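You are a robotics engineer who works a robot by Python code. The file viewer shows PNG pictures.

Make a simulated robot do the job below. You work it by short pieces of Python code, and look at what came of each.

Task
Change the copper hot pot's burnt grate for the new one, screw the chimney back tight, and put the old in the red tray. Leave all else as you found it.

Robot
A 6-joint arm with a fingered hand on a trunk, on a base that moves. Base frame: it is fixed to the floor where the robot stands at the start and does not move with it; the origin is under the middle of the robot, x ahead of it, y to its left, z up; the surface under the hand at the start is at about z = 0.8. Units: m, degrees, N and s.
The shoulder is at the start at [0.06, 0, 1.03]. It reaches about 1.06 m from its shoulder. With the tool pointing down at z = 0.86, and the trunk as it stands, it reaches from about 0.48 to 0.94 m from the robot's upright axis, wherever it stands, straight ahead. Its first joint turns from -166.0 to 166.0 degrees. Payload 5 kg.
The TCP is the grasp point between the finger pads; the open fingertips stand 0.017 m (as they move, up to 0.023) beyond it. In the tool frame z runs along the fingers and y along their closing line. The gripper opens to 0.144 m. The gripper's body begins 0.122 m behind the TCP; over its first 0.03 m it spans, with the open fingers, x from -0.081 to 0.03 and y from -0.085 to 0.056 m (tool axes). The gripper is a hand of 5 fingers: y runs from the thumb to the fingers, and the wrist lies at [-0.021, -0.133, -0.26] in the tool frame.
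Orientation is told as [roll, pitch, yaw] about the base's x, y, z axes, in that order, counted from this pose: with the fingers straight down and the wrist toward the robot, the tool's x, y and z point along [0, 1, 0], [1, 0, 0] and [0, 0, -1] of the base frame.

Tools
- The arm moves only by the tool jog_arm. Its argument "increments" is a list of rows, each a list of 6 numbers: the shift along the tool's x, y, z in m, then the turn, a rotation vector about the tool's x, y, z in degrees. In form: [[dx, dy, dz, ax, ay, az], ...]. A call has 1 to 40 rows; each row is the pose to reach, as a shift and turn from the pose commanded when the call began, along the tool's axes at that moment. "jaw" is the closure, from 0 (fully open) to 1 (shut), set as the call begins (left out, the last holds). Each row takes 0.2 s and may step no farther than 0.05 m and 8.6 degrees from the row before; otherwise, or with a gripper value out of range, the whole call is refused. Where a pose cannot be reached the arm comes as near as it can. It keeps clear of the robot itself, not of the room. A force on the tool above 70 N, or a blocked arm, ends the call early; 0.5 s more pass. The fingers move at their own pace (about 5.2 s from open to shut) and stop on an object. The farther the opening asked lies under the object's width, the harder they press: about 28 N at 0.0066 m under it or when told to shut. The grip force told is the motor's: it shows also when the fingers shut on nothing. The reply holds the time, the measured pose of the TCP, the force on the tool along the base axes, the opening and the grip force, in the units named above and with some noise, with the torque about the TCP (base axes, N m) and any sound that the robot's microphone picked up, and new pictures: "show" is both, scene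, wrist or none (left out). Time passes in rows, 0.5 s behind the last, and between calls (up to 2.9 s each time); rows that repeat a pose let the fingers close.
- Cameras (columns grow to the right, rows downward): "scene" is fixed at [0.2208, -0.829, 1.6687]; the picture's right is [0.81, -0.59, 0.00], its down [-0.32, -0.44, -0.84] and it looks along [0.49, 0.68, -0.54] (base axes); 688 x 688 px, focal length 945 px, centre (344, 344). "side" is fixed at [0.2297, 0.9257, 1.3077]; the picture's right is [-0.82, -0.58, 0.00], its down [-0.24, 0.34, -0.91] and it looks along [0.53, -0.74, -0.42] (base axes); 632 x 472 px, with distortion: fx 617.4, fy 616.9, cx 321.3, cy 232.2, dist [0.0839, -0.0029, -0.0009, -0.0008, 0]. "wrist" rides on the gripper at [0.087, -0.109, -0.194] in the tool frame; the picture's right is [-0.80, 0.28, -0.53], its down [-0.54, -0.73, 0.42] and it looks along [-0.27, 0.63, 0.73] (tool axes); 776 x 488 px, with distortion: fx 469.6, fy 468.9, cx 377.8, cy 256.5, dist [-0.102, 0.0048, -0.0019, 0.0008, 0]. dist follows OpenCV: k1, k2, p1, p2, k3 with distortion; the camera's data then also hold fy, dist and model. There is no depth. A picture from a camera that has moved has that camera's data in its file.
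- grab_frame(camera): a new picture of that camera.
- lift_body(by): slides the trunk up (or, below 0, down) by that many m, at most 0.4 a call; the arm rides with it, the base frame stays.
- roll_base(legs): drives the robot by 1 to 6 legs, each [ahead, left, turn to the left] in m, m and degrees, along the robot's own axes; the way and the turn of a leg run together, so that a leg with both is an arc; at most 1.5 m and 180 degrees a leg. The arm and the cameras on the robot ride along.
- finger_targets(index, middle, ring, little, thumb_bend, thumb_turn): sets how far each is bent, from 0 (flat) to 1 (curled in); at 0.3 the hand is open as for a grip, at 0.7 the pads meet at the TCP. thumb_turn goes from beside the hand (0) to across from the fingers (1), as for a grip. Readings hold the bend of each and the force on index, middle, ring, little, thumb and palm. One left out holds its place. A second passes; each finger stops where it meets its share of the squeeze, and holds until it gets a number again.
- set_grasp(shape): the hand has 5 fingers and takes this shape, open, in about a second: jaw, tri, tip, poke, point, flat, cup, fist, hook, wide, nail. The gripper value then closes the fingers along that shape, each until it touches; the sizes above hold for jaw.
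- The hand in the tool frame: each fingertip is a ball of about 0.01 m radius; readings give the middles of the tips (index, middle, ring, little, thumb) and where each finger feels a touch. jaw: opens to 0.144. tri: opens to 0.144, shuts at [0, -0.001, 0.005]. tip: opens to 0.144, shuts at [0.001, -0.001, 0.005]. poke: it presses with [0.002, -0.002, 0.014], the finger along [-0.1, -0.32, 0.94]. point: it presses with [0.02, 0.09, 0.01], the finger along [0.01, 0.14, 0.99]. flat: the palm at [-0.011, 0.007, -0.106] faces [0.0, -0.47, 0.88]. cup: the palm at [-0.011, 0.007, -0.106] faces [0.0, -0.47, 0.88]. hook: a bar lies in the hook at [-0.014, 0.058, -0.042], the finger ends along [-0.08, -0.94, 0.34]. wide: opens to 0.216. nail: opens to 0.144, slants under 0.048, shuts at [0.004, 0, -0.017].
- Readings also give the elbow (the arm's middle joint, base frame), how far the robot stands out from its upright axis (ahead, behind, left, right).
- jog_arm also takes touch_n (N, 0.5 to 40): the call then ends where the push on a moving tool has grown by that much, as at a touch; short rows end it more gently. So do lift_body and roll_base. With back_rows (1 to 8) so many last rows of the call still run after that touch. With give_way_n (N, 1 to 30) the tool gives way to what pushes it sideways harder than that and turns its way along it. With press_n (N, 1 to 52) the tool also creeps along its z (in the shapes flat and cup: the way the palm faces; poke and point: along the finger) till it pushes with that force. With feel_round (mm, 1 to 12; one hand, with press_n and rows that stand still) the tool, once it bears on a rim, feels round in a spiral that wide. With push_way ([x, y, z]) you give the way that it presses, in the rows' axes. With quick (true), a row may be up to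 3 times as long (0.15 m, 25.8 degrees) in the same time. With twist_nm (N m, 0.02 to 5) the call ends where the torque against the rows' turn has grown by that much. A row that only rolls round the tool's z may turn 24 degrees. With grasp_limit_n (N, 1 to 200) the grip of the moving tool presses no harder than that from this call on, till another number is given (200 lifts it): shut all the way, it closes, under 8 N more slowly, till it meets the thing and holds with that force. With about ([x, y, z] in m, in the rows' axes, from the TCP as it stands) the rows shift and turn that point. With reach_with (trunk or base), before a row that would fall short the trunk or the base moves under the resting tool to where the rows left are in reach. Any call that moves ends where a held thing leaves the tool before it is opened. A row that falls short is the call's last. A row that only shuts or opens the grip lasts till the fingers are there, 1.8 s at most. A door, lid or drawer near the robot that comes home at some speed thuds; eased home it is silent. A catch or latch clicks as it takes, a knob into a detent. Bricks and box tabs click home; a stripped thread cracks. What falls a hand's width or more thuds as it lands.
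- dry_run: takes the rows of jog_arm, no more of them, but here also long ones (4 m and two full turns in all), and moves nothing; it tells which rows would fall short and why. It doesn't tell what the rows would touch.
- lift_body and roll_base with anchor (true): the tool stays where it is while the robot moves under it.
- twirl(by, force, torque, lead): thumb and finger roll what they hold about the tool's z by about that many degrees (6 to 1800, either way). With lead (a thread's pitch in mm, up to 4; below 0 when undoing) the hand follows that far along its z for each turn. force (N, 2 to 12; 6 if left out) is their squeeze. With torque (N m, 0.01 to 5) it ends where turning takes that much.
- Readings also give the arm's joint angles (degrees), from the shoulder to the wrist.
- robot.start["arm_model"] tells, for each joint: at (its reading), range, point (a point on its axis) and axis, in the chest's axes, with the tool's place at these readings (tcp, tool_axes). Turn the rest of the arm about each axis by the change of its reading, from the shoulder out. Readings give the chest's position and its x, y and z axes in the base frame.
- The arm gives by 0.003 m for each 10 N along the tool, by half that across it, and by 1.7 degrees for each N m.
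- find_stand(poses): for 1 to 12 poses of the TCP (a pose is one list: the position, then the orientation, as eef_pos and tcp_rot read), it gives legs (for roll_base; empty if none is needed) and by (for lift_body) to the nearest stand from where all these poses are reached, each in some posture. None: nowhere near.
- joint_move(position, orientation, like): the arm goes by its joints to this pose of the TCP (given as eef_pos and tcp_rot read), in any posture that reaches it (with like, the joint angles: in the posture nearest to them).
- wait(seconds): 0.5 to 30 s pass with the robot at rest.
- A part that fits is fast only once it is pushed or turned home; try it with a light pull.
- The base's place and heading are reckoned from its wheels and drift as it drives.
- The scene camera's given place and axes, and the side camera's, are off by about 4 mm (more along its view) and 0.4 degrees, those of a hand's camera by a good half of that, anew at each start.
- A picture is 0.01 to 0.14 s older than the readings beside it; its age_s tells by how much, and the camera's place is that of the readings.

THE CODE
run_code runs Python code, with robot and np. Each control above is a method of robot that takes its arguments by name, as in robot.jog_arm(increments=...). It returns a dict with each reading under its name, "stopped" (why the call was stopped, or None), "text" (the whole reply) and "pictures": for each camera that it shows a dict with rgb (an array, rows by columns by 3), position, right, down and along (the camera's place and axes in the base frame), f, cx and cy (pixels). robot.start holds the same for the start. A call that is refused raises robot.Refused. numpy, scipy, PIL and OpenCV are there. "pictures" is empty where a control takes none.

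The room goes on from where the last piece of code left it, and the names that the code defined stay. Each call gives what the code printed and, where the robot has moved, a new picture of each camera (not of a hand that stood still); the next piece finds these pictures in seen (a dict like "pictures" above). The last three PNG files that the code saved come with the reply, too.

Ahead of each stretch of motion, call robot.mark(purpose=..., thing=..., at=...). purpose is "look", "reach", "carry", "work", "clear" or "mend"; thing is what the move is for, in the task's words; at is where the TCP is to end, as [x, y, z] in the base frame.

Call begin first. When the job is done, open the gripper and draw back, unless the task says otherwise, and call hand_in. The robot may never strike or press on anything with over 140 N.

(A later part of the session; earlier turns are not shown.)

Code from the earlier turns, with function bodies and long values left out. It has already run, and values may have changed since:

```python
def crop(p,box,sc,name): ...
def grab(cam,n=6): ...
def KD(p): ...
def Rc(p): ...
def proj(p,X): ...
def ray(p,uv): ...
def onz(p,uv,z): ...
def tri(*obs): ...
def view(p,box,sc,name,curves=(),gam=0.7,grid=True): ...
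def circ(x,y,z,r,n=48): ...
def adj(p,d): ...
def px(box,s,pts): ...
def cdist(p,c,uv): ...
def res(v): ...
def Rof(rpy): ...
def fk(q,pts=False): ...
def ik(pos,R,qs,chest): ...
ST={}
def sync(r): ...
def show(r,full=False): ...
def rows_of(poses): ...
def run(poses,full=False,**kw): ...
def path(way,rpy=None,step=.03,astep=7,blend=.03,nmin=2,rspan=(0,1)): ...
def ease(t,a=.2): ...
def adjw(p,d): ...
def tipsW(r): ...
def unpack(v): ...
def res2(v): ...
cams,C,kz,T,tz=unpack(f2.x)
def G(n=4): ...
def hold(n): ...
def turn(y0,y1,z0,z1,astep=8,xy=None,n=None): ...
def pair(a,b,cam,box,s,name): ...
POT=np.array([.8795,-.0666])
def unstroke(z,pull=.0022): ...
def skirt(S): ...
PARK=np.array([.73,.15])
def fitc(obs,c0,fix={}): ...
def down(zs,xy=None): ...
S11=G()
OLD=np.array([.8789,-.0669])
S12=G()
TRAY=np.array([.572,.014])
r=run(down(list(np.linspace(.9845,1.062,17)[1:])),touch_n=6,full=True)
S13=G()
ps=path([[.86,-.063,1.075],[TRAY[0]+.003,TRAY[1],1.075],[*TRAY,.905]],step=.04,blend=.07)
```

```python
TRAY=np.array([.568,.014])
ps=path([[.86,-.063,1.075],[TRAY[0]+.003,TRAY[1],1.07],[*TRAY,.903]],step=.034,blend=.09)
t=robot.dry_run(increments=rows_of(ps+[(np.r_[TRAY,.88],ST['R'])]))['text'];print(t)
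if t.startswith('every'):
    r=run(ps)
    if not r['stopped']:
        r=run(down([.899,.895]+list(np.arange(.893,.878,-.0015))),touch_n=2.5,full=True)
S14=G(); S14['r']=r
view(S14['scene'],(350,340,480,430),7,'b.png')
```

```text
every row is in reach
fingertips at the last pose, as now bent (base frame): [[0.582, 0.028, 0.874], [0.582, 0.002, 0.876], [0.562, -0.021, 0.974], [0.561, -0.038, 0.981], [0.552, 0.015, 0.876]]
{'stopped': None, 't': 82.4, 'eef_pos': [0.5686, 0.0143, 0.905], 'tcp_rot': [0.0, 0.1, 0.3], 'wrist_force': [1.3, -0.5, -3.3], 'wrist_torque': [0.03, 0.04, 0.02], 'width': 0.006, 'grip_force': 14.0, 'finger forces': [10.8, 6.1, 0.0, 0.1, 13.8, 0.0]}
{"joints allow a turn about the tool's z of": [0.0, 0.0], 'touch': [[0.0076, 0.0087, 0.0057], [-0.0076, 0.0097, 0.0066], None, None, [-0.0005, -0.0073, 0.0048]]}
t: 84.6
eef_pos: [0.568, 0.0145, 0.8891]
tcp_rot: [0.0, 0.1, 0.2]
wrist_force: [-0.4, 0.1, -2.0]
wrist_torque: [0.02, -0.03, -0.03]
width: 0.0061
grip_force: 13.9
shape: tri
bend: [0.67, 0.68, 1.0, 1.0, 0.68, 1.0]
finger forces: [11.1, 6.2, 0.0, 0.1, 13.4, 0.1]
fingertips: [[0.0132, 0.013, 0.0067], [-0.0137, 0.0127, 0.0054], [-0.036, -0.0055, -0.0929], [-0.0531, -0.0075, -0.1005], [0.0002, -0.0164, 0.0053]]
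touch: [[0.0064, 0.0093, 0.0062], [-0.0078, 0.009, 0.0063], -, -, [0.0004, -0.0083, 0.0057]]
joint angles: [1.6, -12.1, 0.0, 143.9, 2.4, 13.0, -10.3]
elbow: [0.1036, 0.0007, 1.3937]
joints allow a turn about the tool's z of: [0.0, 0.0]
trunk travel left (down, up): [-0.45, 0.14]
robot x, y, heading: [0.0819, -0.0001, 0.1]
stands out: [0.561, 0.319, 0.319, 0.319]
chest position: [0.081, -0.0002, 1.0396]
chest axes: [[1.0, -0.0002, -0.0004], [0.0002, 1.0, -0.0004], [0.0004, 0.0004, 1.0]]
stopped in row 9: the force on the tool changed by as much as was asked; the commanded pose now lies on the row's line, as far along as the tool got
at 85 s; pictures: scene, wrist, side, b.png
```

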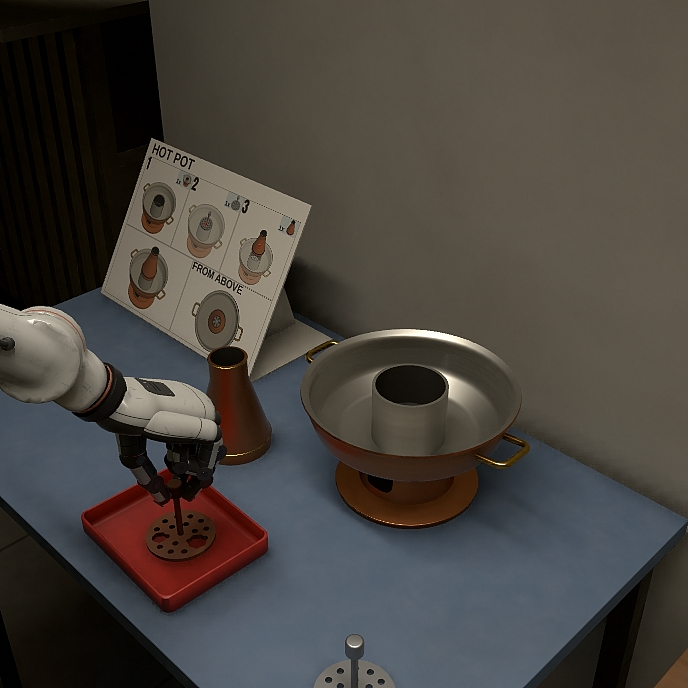

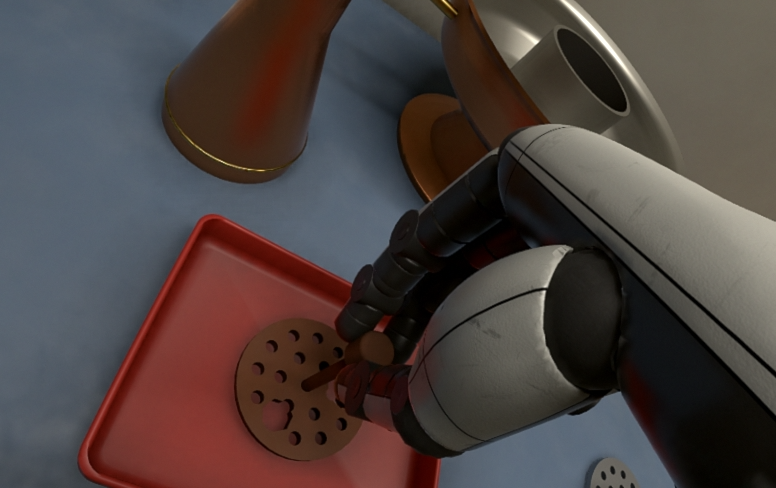

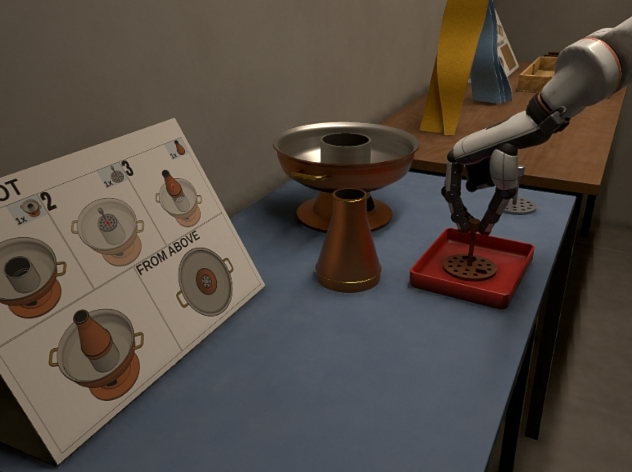

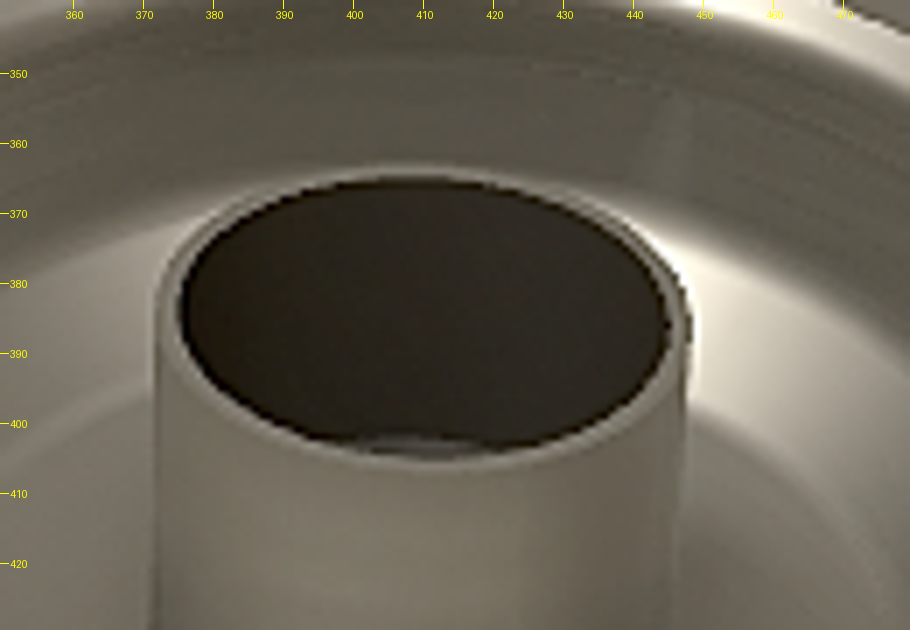

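```python
ST['p']=np.r_[TRAY,.8885]; ST['R']=Rof([0,0,0])
NEW=np.array(C['disc'][:2])
robot.mark(purpose='clear',thing='burnt grate',at=[*TRAY,.945])
r=run(hold(1),jaw=.70)
robot.mark(purpose='reach',thing='new grate',at=[*NEW,.884])
g=NEW-[.002,0]
r=run(path([[*TRAY,.955],[*g,.955],[*g,.918]],step=.035,blend=.035),full=True)
S15=G(); S15['r']=r
view(S15['wrist'],(200,230,480,488),4,'a.png',[circ(*NEW,.8895,.01,24),circ(*NEW,.872,.01,24),circ(*NEW,.806,.0448)])
```

```text
{'stopped': None, 't': 86.2, 'eef_pos': [0.5676, 0.0144, 0.8891], 'tcp_rot': [0.0, 0.1, 0.2], 'wrist_force': [-0.3, -0.3, 0.0], 'wrist_torque': [0.01, -0.01, -0.02], 'width': 0.0425, 'grip_force': 0.1, 'finger forces': [0.1, 0.0, 0.0, 0.0, 0.1, 0.1]}
{"joints allow a turn about the tool's z of": [0.0, 0.0], 'mean force': [-0.04, -0.07, -0.5]}
t: 90.2
eef_pos: [0.6066, -0.3102, 0.9189]
tcp_rot: [0.0, 0.1, 0.3]
wrist_force: [1.1, 0.0, 0.5]
wrist_torque: [0.0, -0.01, -0.01]
width: 0.0425
grip_force: 0.0
shape: tri
bend: [0.58, 0.58, 0.95, 0.96, 0.59, 1.0]
finger forces: [0.0, 0.0, 0.1, 0.1, 0.1, 0.0]
fingertips: [[0.0135, 0.0323, 0.0063], [-0.0118, 0.0317, 0.0053], [-0.0347, -0.0097, -0.0785], [-0.0525, -0.0121, -0.0879], [0.0001, -0.0332, 0.004]]
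joint angles: [44.7, 11.7, 0.0, 112.7, 34.2, 42.6, -88.7]
elbow: [0.2172, -0.0767, 1.3809]
joints allow a turn about the tool's z of: [20.0, -80.0]
trunk travel left (down, up): [-0.45, 0.14]
robot x, y, heading: [0.0818, -0.0001, 0.1]
stands out: [0.613, 0.319, 0.319, 0.399]
chest position: [0.0807, -0.0002, 1.0413]
chest axes: [[1.0, -0.0002, -0.0007], [0.0002, 1.0, 0.0005], [0.0007, -0.0005, 1.0]]
at 90 s; pictures: scene, wrist, side, a.png
```

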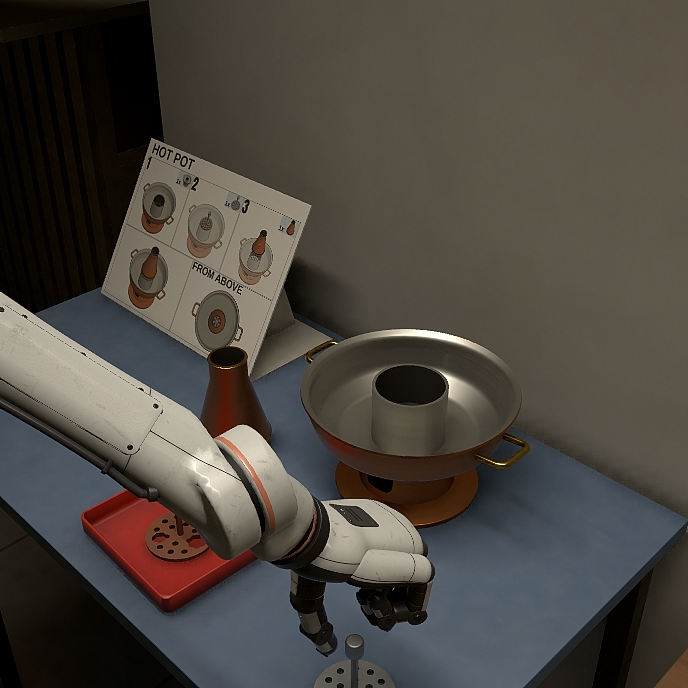

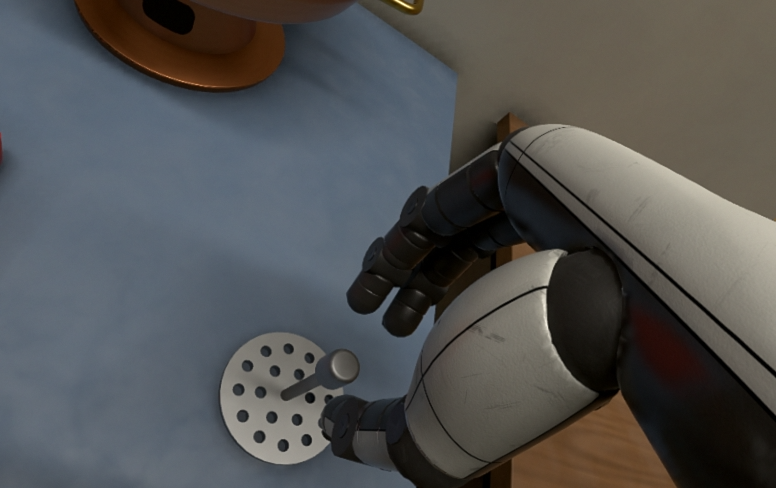

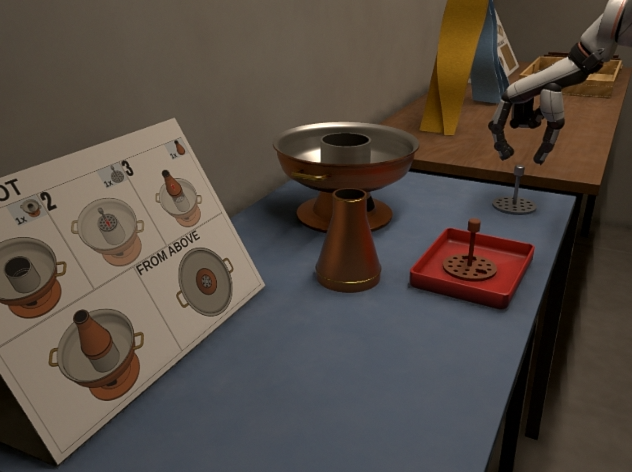

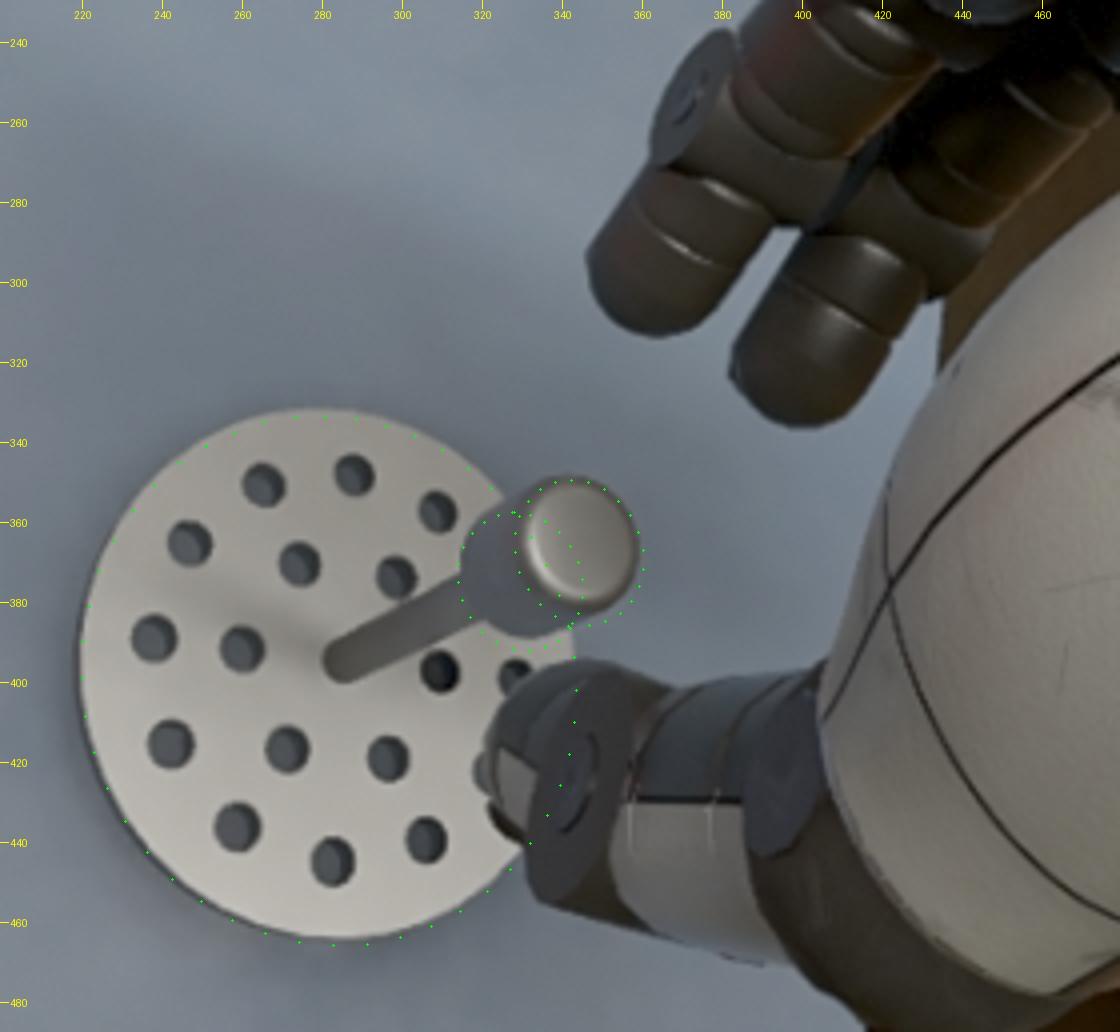

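```python
g=np.array([.6068,-.3103])
r=run(path([[*g,.903],[*g,.8838]],step=.012,blend=.01)+[(np.r_[g,.8838],ST['R'])],jaw=.75)
r=run(hold(1),jaw=1,grasp_limit_n=14)
S16=G(2); S16['r']=r
ff=r['finger forces']
if min(ff[0],ff[1],ff[4])>1.5:
    robot.mark(purpose='carry',thing='new grate',at=[.878,-.066,.985])
    ps=path([[*g,.97],[.69,-.235,1.08],[.8772,-.0665,1.08],[.8772,-.0665,1.058]],step=.03,blend=.05)
    print([(round(np.linalg.norm(p[:2]-POT)-.188,3),round(p[2]-.084-.96,3)) for p,R in ps])
    r=run(ps,full=True)
    S17=G(); S17['r']=r
    pair(S13,S17,'wrist',(200,290,410,488),4,'a.png')
    pair(S13,S17,'scene',(360,300,460,420),7,'b.png');pair(S13,S17,'side',(305,70,385,160),9,'c.png')
```

```text
{'stopped': None, 't': 91.6, 'eef_pos': [0.6084, -0.3102, 0.8838], 'tcp_rot': [0.0, 0.2, 0.3], 'wrist_force': [0.2, -0.4, -0.1], 'wrist_torque': [0.02, -0.01, 0.0], 'width': 0.0346, 'grip_force': 0.1, 'finger forces': [0.1, 0.0, 0.0, 0.1, 0.0, 0.0]}
{"joints allow a turn about the tool's z of": [20.0, -80.0]}
{'stopped': None, 't': 93.3, 'eef_pos': [0.608, -0.3101, 0.8839], 'tcp_rot': [0.0, 0.2, 0.2], 'wrist_force': [-0.3, -0.2, -0.1], 'wrist_torque': [0.04, 0.01, 0.01], 'width': 0.0086, 'grip_force': 9.4, 'finger forces': [5.4, 3.9, 0.0, 0.0, 8.8, 0.1]}
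{"joints allow a turn about the tool's z of": [20.0, -80.0], 'mean force': [0.1, 0.19, 0.2], 'touch': [[0.0077, 0.0078, 0.0062], [-0.0073, 0.0078, 0.0047], None, None, [0.0009, -0.0086, 0.0051]]}
[(np.float64(0.178), np.float64(-0.157)), (np.float64(0.178), np.float64(-0.146)), (np.float64(0.178), np.float64(-0.128)), (np.float64(0.177), np.float64(-0.104)), (np.float64(0.168), np.float64(-0.075)), (np.float64(0.152), np.float64(-0.05)), (np.float64(0.132), np.float64(-0.029)), (np.float64(0.11), np.float64(-0.008)), (np.float64(0.088), np.float64(0.012)), (np.float64(0.063), np.float64(0.027)), (np.float64(0.034), np.float64(0.035)), (np.float64(0.004), np.float64(0.036)), (np.float64(-0.025), np.float64(0.036)), (np.float64(-0.055), np.float64(0.036)), (np.float64(-0.085), np.float64(0.036)), (np.float64(-0.115), np.float64(0.036)), (np.float64(-0.144), np.float64(0.036)), (np.float64(-0.169), np.float64(0.034)), (np.float64(-0.185), np.float64(0.028)), (np.float64(-0.186), np.float64(0.018)), (np.float64(-0.186), np.float64(0.014))]
t: 98.8
eef_pos: [0.8765, -0.0657, 1.0581]
tcp_rot: [0.1, 0.0, 0.2]
wrist_force: [0.3, 0.5, -3.2]
wrist_torque: [-0.03, -0.06, 0.05]
width: 0.0058
grip_force: 14.2
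shape: tri
bend: [0.66, 0.68, 1.0, 1.0, 0.68, 1.0]
finger forces: [10.4, 7.0, 0.0, 0.0, 12.7, 0.0]
fingertips: [[0.0134, 0.0142, 0.0069], [-0.0124, 0.0142, 0.0059], [-0.0347, -0.0062, -0.0929], [-0.0521, -0.0074, -0.1002], [0.0007, -0.0155, 0.0034]]
touch: [[0.008, 0.0098, 0.0071], [-0.0067, 0.0089, 0.0058], -, -, [0.0016, -0.0065, 0.0046]]
joint angles: [8.3, 27.2, 0.0, 70.7, -6.7, 53.0, -25.9]
elbow: [0.3311, -0.027, 1.3377]
joints allow a turn about the tool's z of: [80.0, -60.0]
trunk travel left (down, up): [-0.45, 0.14]
robot x, y, heading: [0.0819, -0.0001, 0.1]
stands out: [0.87, 0.319, 0.319, 0.319]
chest position: [0.082, 0.0002, 1.0416]
chest axes: [[1.0, -0.0002, -0.0017], [0.0002, 1.0, -0.0001], [0.0017, 0.0001, 1.0]]
at 99 s; pictures: scene, wrist, side, a.png, b.png, c.png
```

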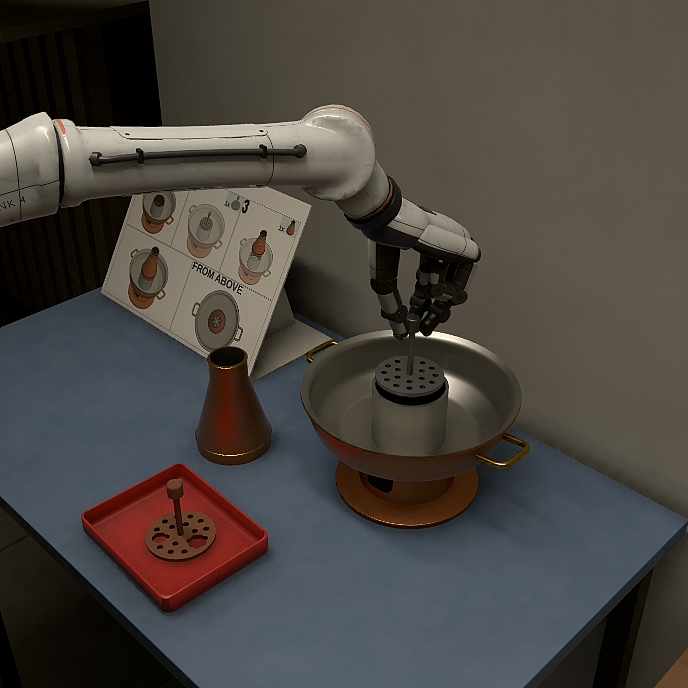

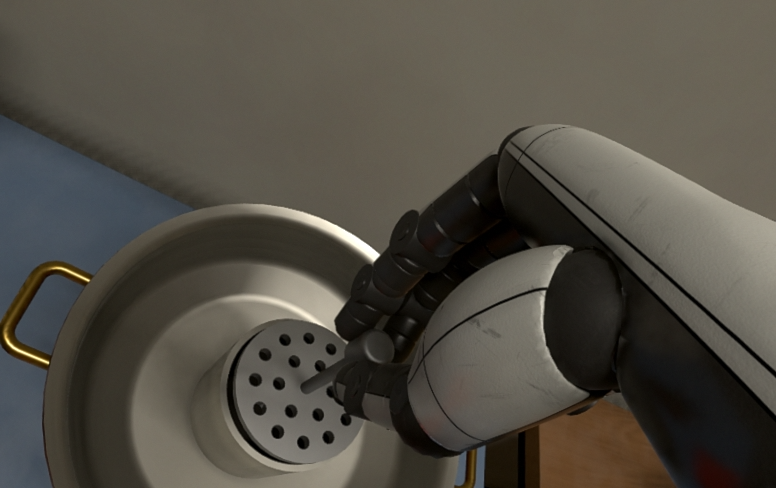

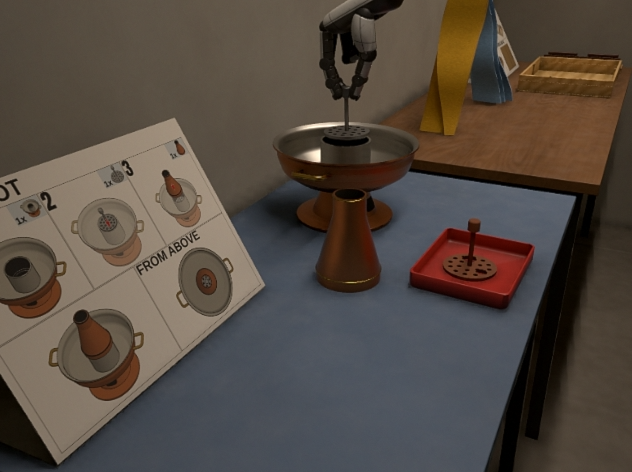

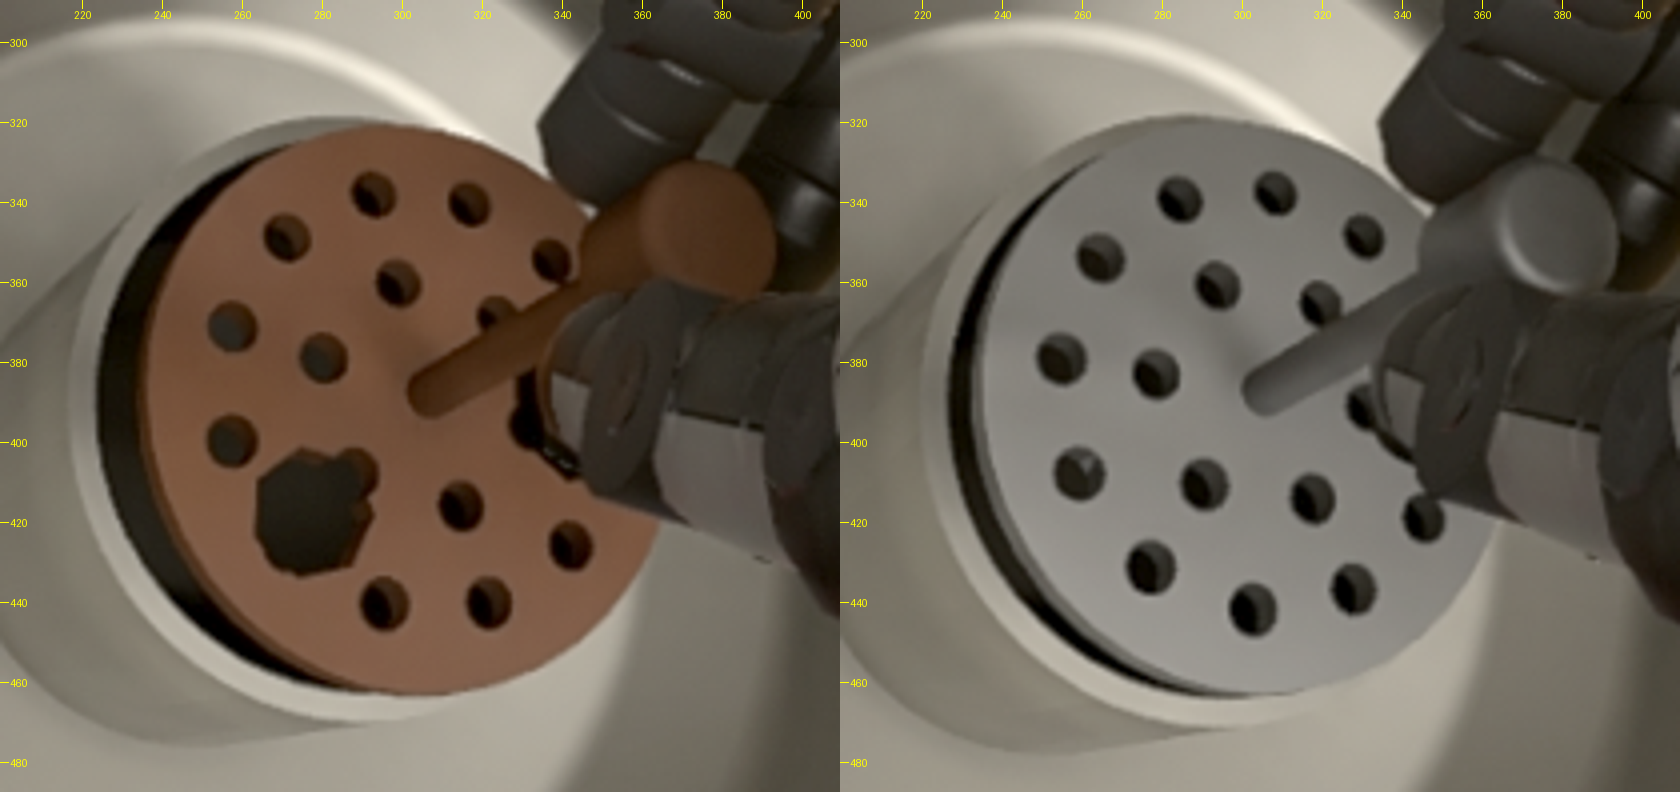

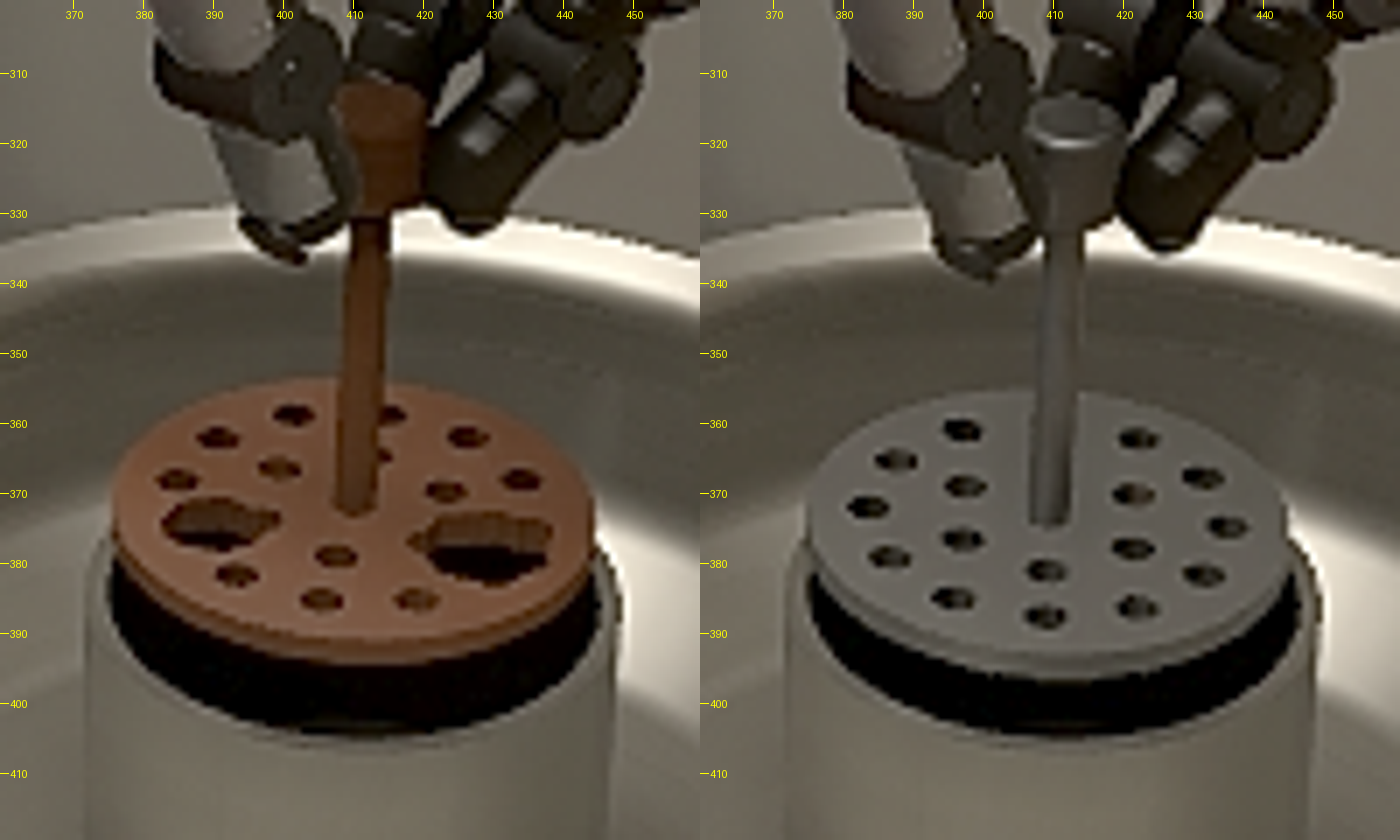

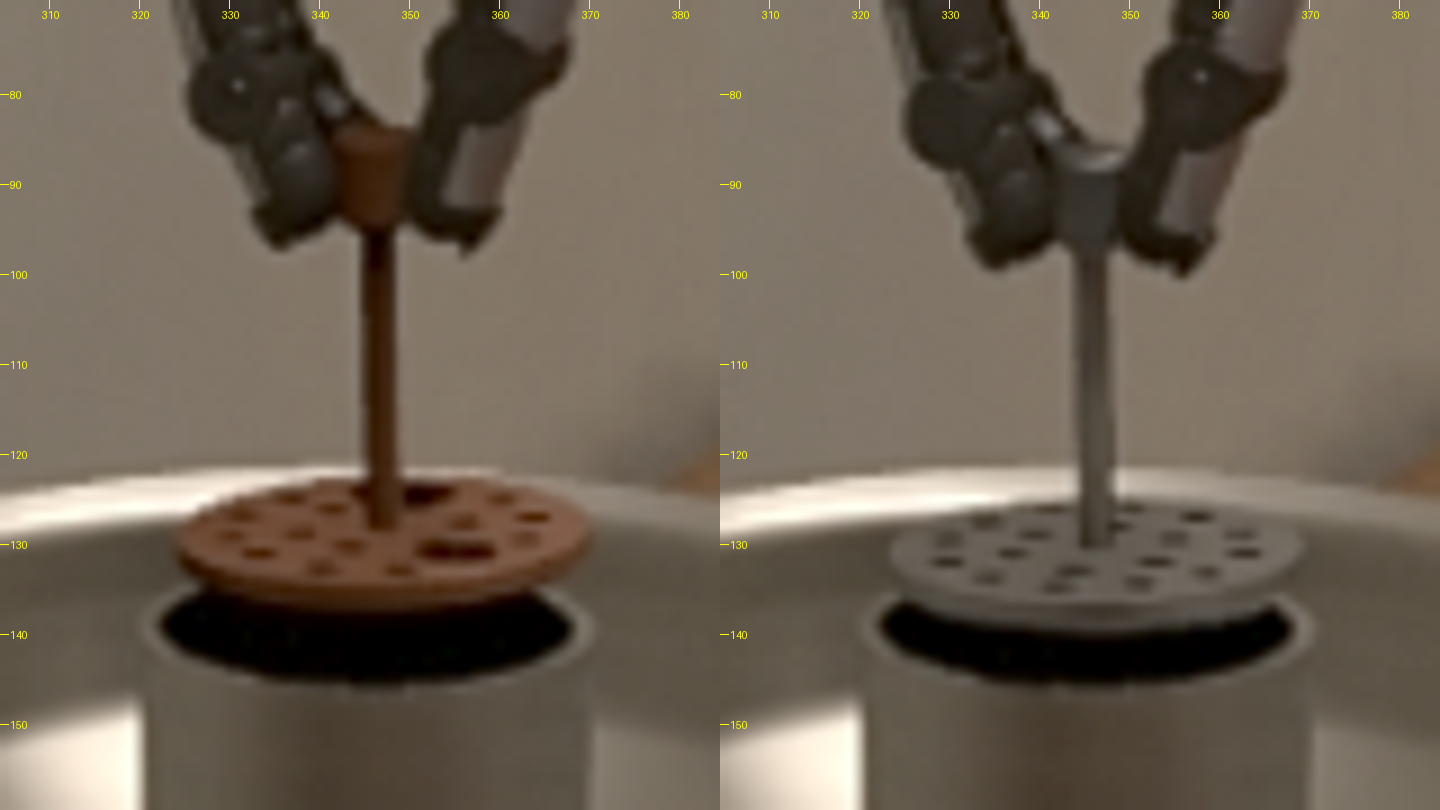

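```python
S=S17
sh=lambda pts,d:[(x-d,y) for x,y in pts]
D=[(S['wrist'],px((200,290),4,sh([(982,395),(1225,120),(1265,694),(1400,190),(1470,570),(1050,210),(1070,600)],840))),
   (S['scene'],px((360,300),7,sh([(805,515),(1288,525),(1045,654),(1000,390)],700))),
   (S['side'],px((305,70),9,sh([(889,550),(1305,545),(1095,602)],720)))]
Tb=[(S['wrist'],px((200,290),4,sh([(948,400),(1100,156),(1000,240),(1030,605),(1230,699)],840))),
   (S['scene'],px((350,340),7,[(179,305),(672,322),(410,176),(430,455)])),
   (S['side'],px((305,70),9,sh([(879,622),(1294,626),(1090,684)],720)))]
d,e=fitc(D,[*POT,.98,.0448]);t,e2=fitc(Tb,[*POT,.96,.046]);print(d,e,t,e2,(t-d)*1000)
d,e=fitc(D[1:],[*POT,.98,.0448]);t,e2=fitc(Tb[1:],[*POT,.96,.046]);print(d,e,t,e2,(t-d)*1000)
print(tri((S['wrist'],(306,387.3)),(S['scene'],(409.4,372.8)),(S['side'],(346.2,129.7))))
print(tri((S['wrist'],(378.3,345.3)),(S['scene'],(412.8,316.6)),(S['side'],(345.5,86.5))))
```

```text
[ 0.8774 -0.0661  0.9788  0.0445] 0.6088384322452242 [ 0.8798 -0.0664  0.9611  0.0459] 0.42910974888188547 [  2.4217  -0.3091 -17.7795   1.4738]
[ 0.8764 -0.067   0.9792  0.0444] 0.428532704451317 [ 0.8791 -0.0672  0.9615  0.0455] 0.21025259429556387 [  2.6689  -0.2048 -17.7517   1.1288]
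(array([ 0.8772, -0.0664,  0.9799]), [array([0.8, 0.7]), array([-0.2, -0.5]), array([-0.1,  0.3])])
(array([ 0.8801, -0.0656,  1.0632]), [array([0.2, 1. ]), array([ 0.1, -0.5]), array([-0.1,  0.2])])
at 99 s; pictures: none, as the robot has not moved
```

```python
r=run(path([[.8774,-.0667,1.048]],[0,-1.5,0],step=.005,nmin=3))
S18=G(); S18['r']=r
view(S18['wrist'],(200,290,410,488),4,'a.png')
view(S18['scene'],(360,310,460,420),10,'b.png');view(S18['side'],(305,80,385,160),12,'c.png')
```

```text
{'stopped': None, 't': 99.9, 'eef_pos': [0.8781, -0.067, 1.0497], 'tcp_rot': [-0.2, -1.2, 0.3], 'wrist_force': [0.6, 0.1, -2.7], 'wrist_torque': [0.02, 0.02, -0.01], 'width': 0.0058, 'grip_force': 14.0, 'finger forces': [10.3, 6.9, 0.1, 0.0, 12.6, 0.0]}
{"joints allow a turn about the tool's z of": [90.0, -60.0], 'touch': [[0.0078, 0.0093, 0.007], [-0.0061, 0.0092, 0.0068], None, None, [0.001, -0.0067, 0.0059]]}
at 100 s; pictures: scene, wrist, side, a.png, b.png, c.png
```

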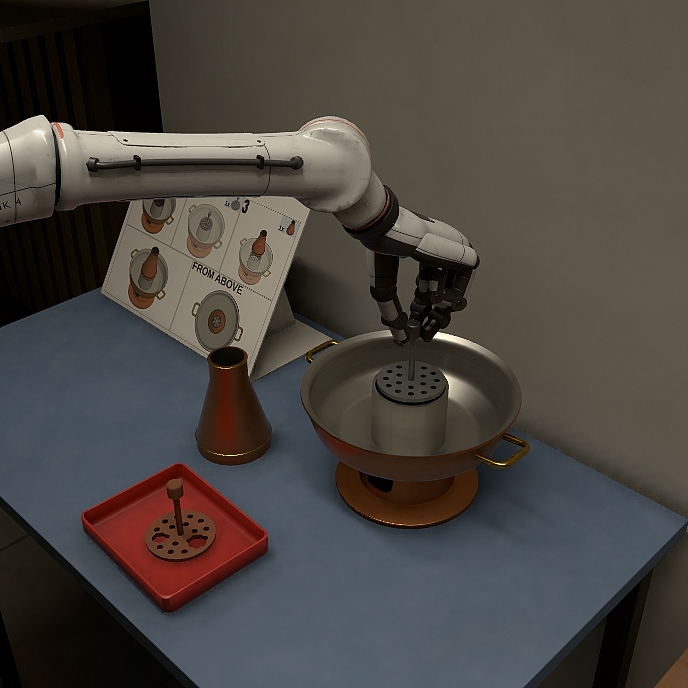

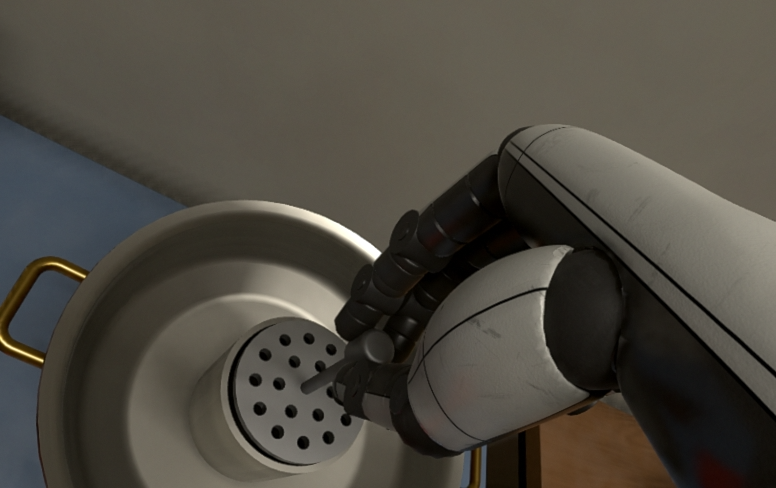

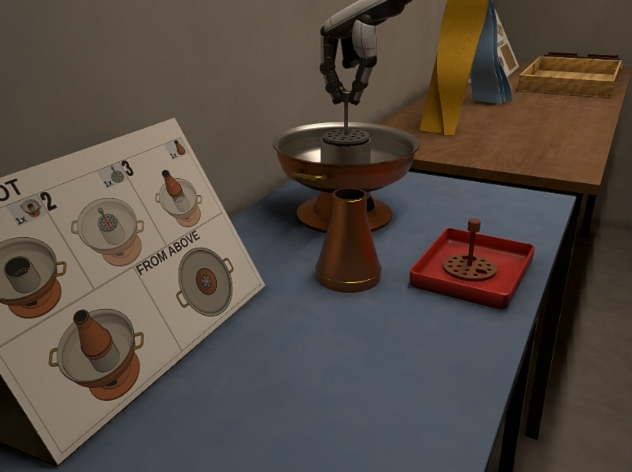

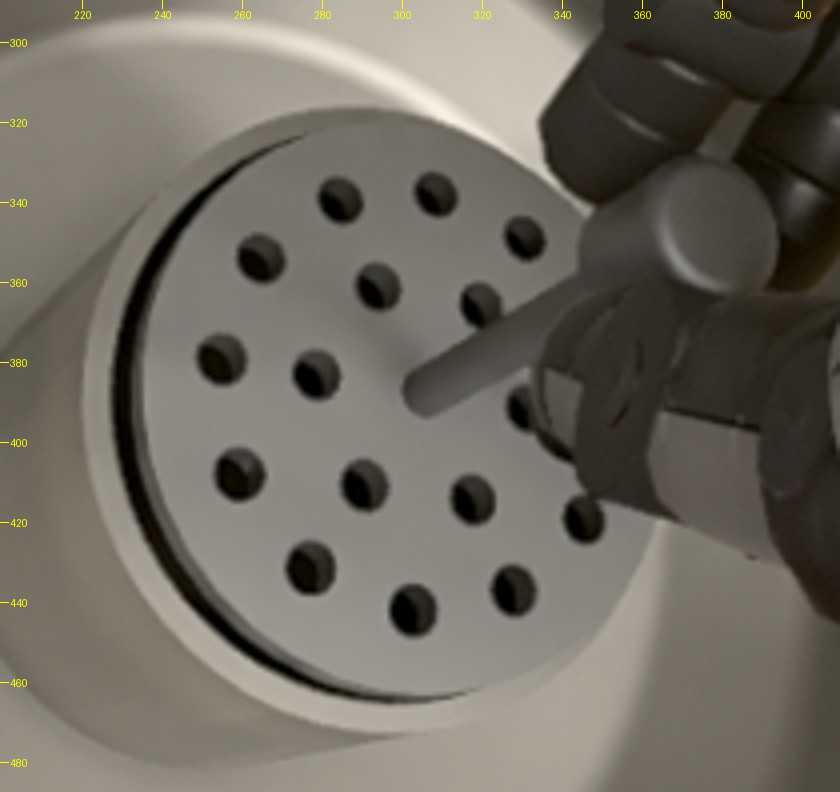

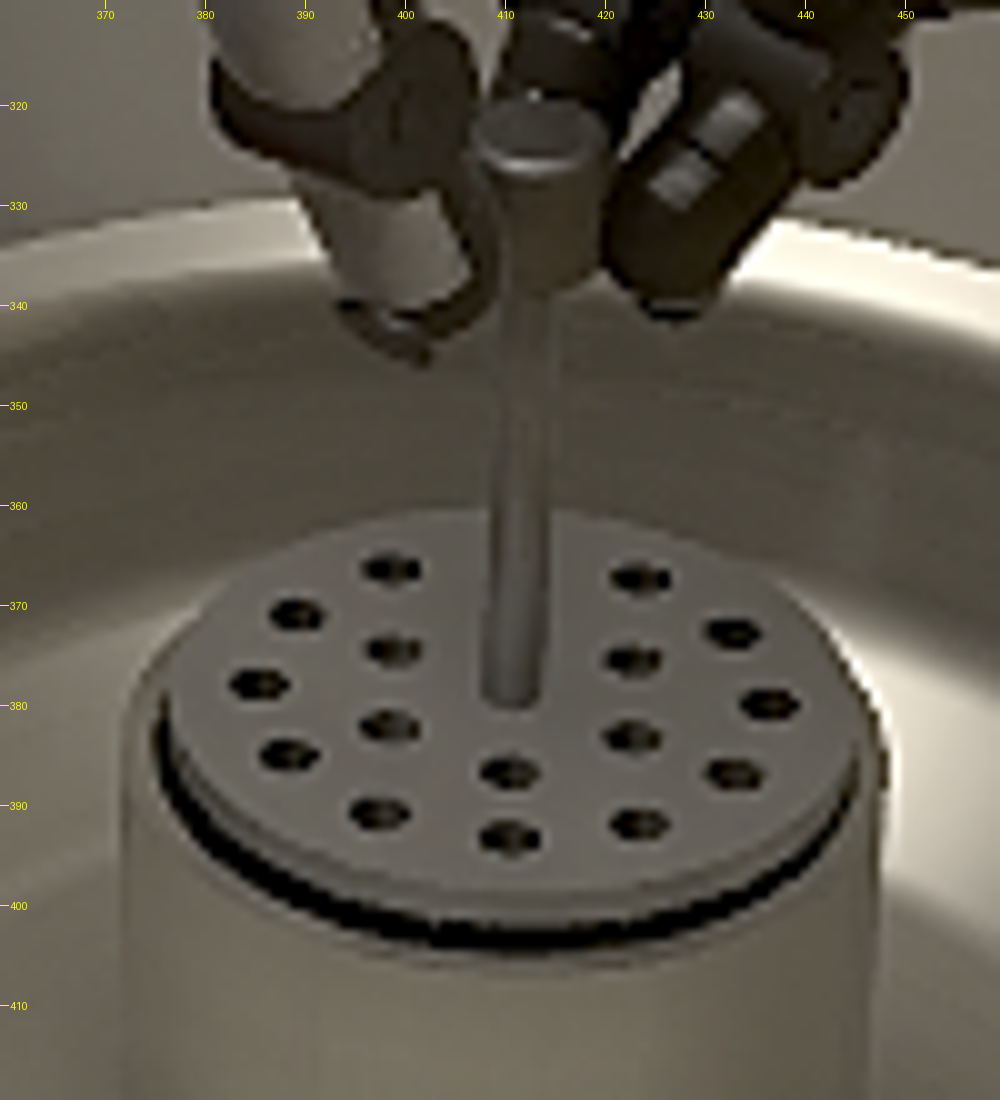

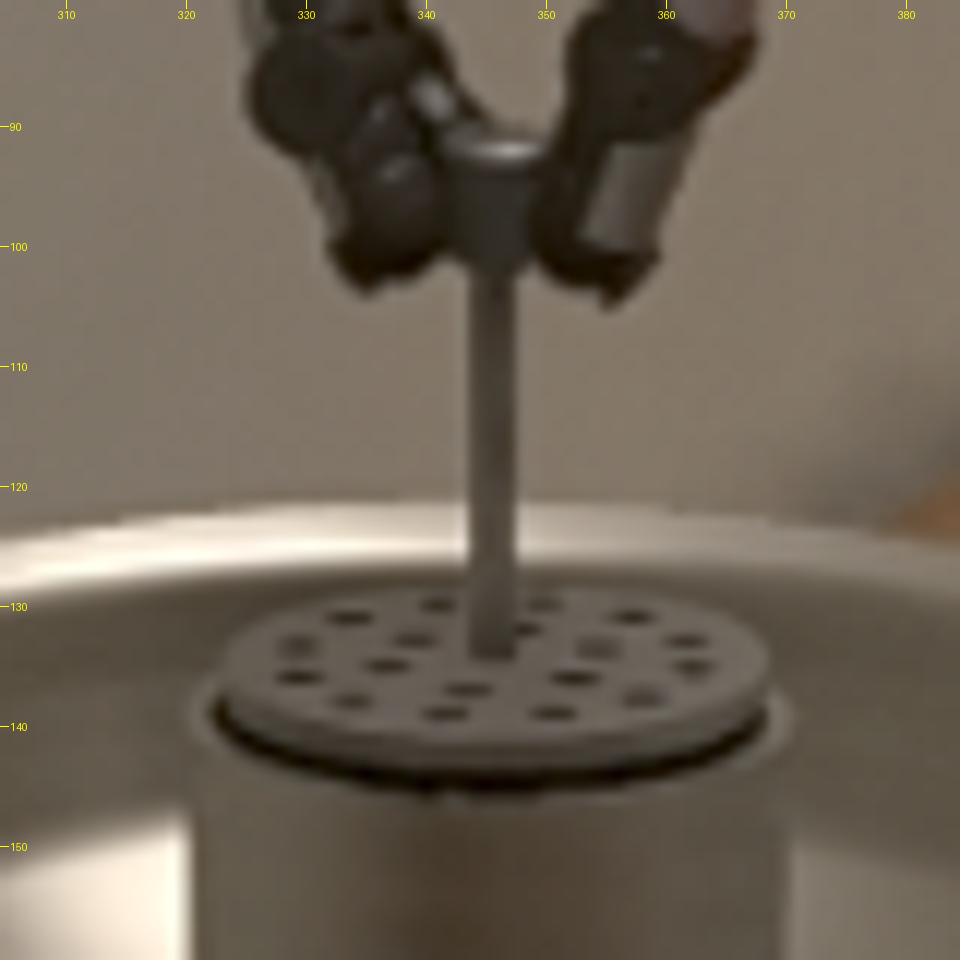

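```python
zs=[1.046,1.044,1.042,1.040,1.038,1.035]+list(np.arange(1.031,.992,-.0048))+list(np.arange(.990,.9785,-.0015))
r=run(down(zs,xy=[.8773,-.0662]),touch_n=3.5,full=True)
S19=G(); S19['r']=r
pair(S12,S19,'wrist',(240,260,430,470),4,'a.png')
pair(S12,S19,'scene',(360,330,460,420),7,'b.png')
```

```text
t: 104.9
eef_pos: [0.8774, -0.0662, 0.9842]
tcp_rot: [-0.3, -1.3, 0.4]
wrist_force: [0.4, 0.5, -1.6]
wrist_torque: [0.0, 0.0, -0.02]
width: 0.0069
grip_force: 14.2
shape: tri
bend: [0.67, 0.68, 1.0, 1.0, 0.67, 1.0]
finger forces: [11.0, 8.0, 0.1, 0.1, 13.5, 0.1]
fingertips: [[0.0133, 0.0139, 0.0063], [-0.0122, 0.0137, 0.0046], [-0.0347, -0.0062, -0.0929], [-0.0521, -0.0074, -0.1002], [0.0, -0.0157, 0.004]]
touch: [[0.0077, 0.0074, 0.0061], [-0.0072, 0.0091, 0.0061], -, -, [0.0015, -0.0079, 0.0053]]
joint angles: [8.3, 28.1, 0.0, 80.1, -0.9, 39.5, -24.8]
elbow: [0.3417, -0.0302, 1.3355]
joints allow a turn about the tool's z of: [100.0, -70.0]
trunk travel left (down, up): [-0.45, 0.14]
robot x, y, heading: [0.0819, -0.0001, 0.1]
stands out: [0.868, 0.319, 0.319, 0.319]
chest position: [0.0819, 0.0002, 1.0416]
chest axes: [[1.0, -0.0002, -0.0016], [0.0002, 1.0, -0.0001], [0.0016, 0.0001, 1.0]]
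stopped in row 23: the force on the tool changed by as much as was asked; the commanded pose now lies on the row's line, as far along as the tool got
at 105 s; pictures: scene, wrist, side, a.png, b.png
```

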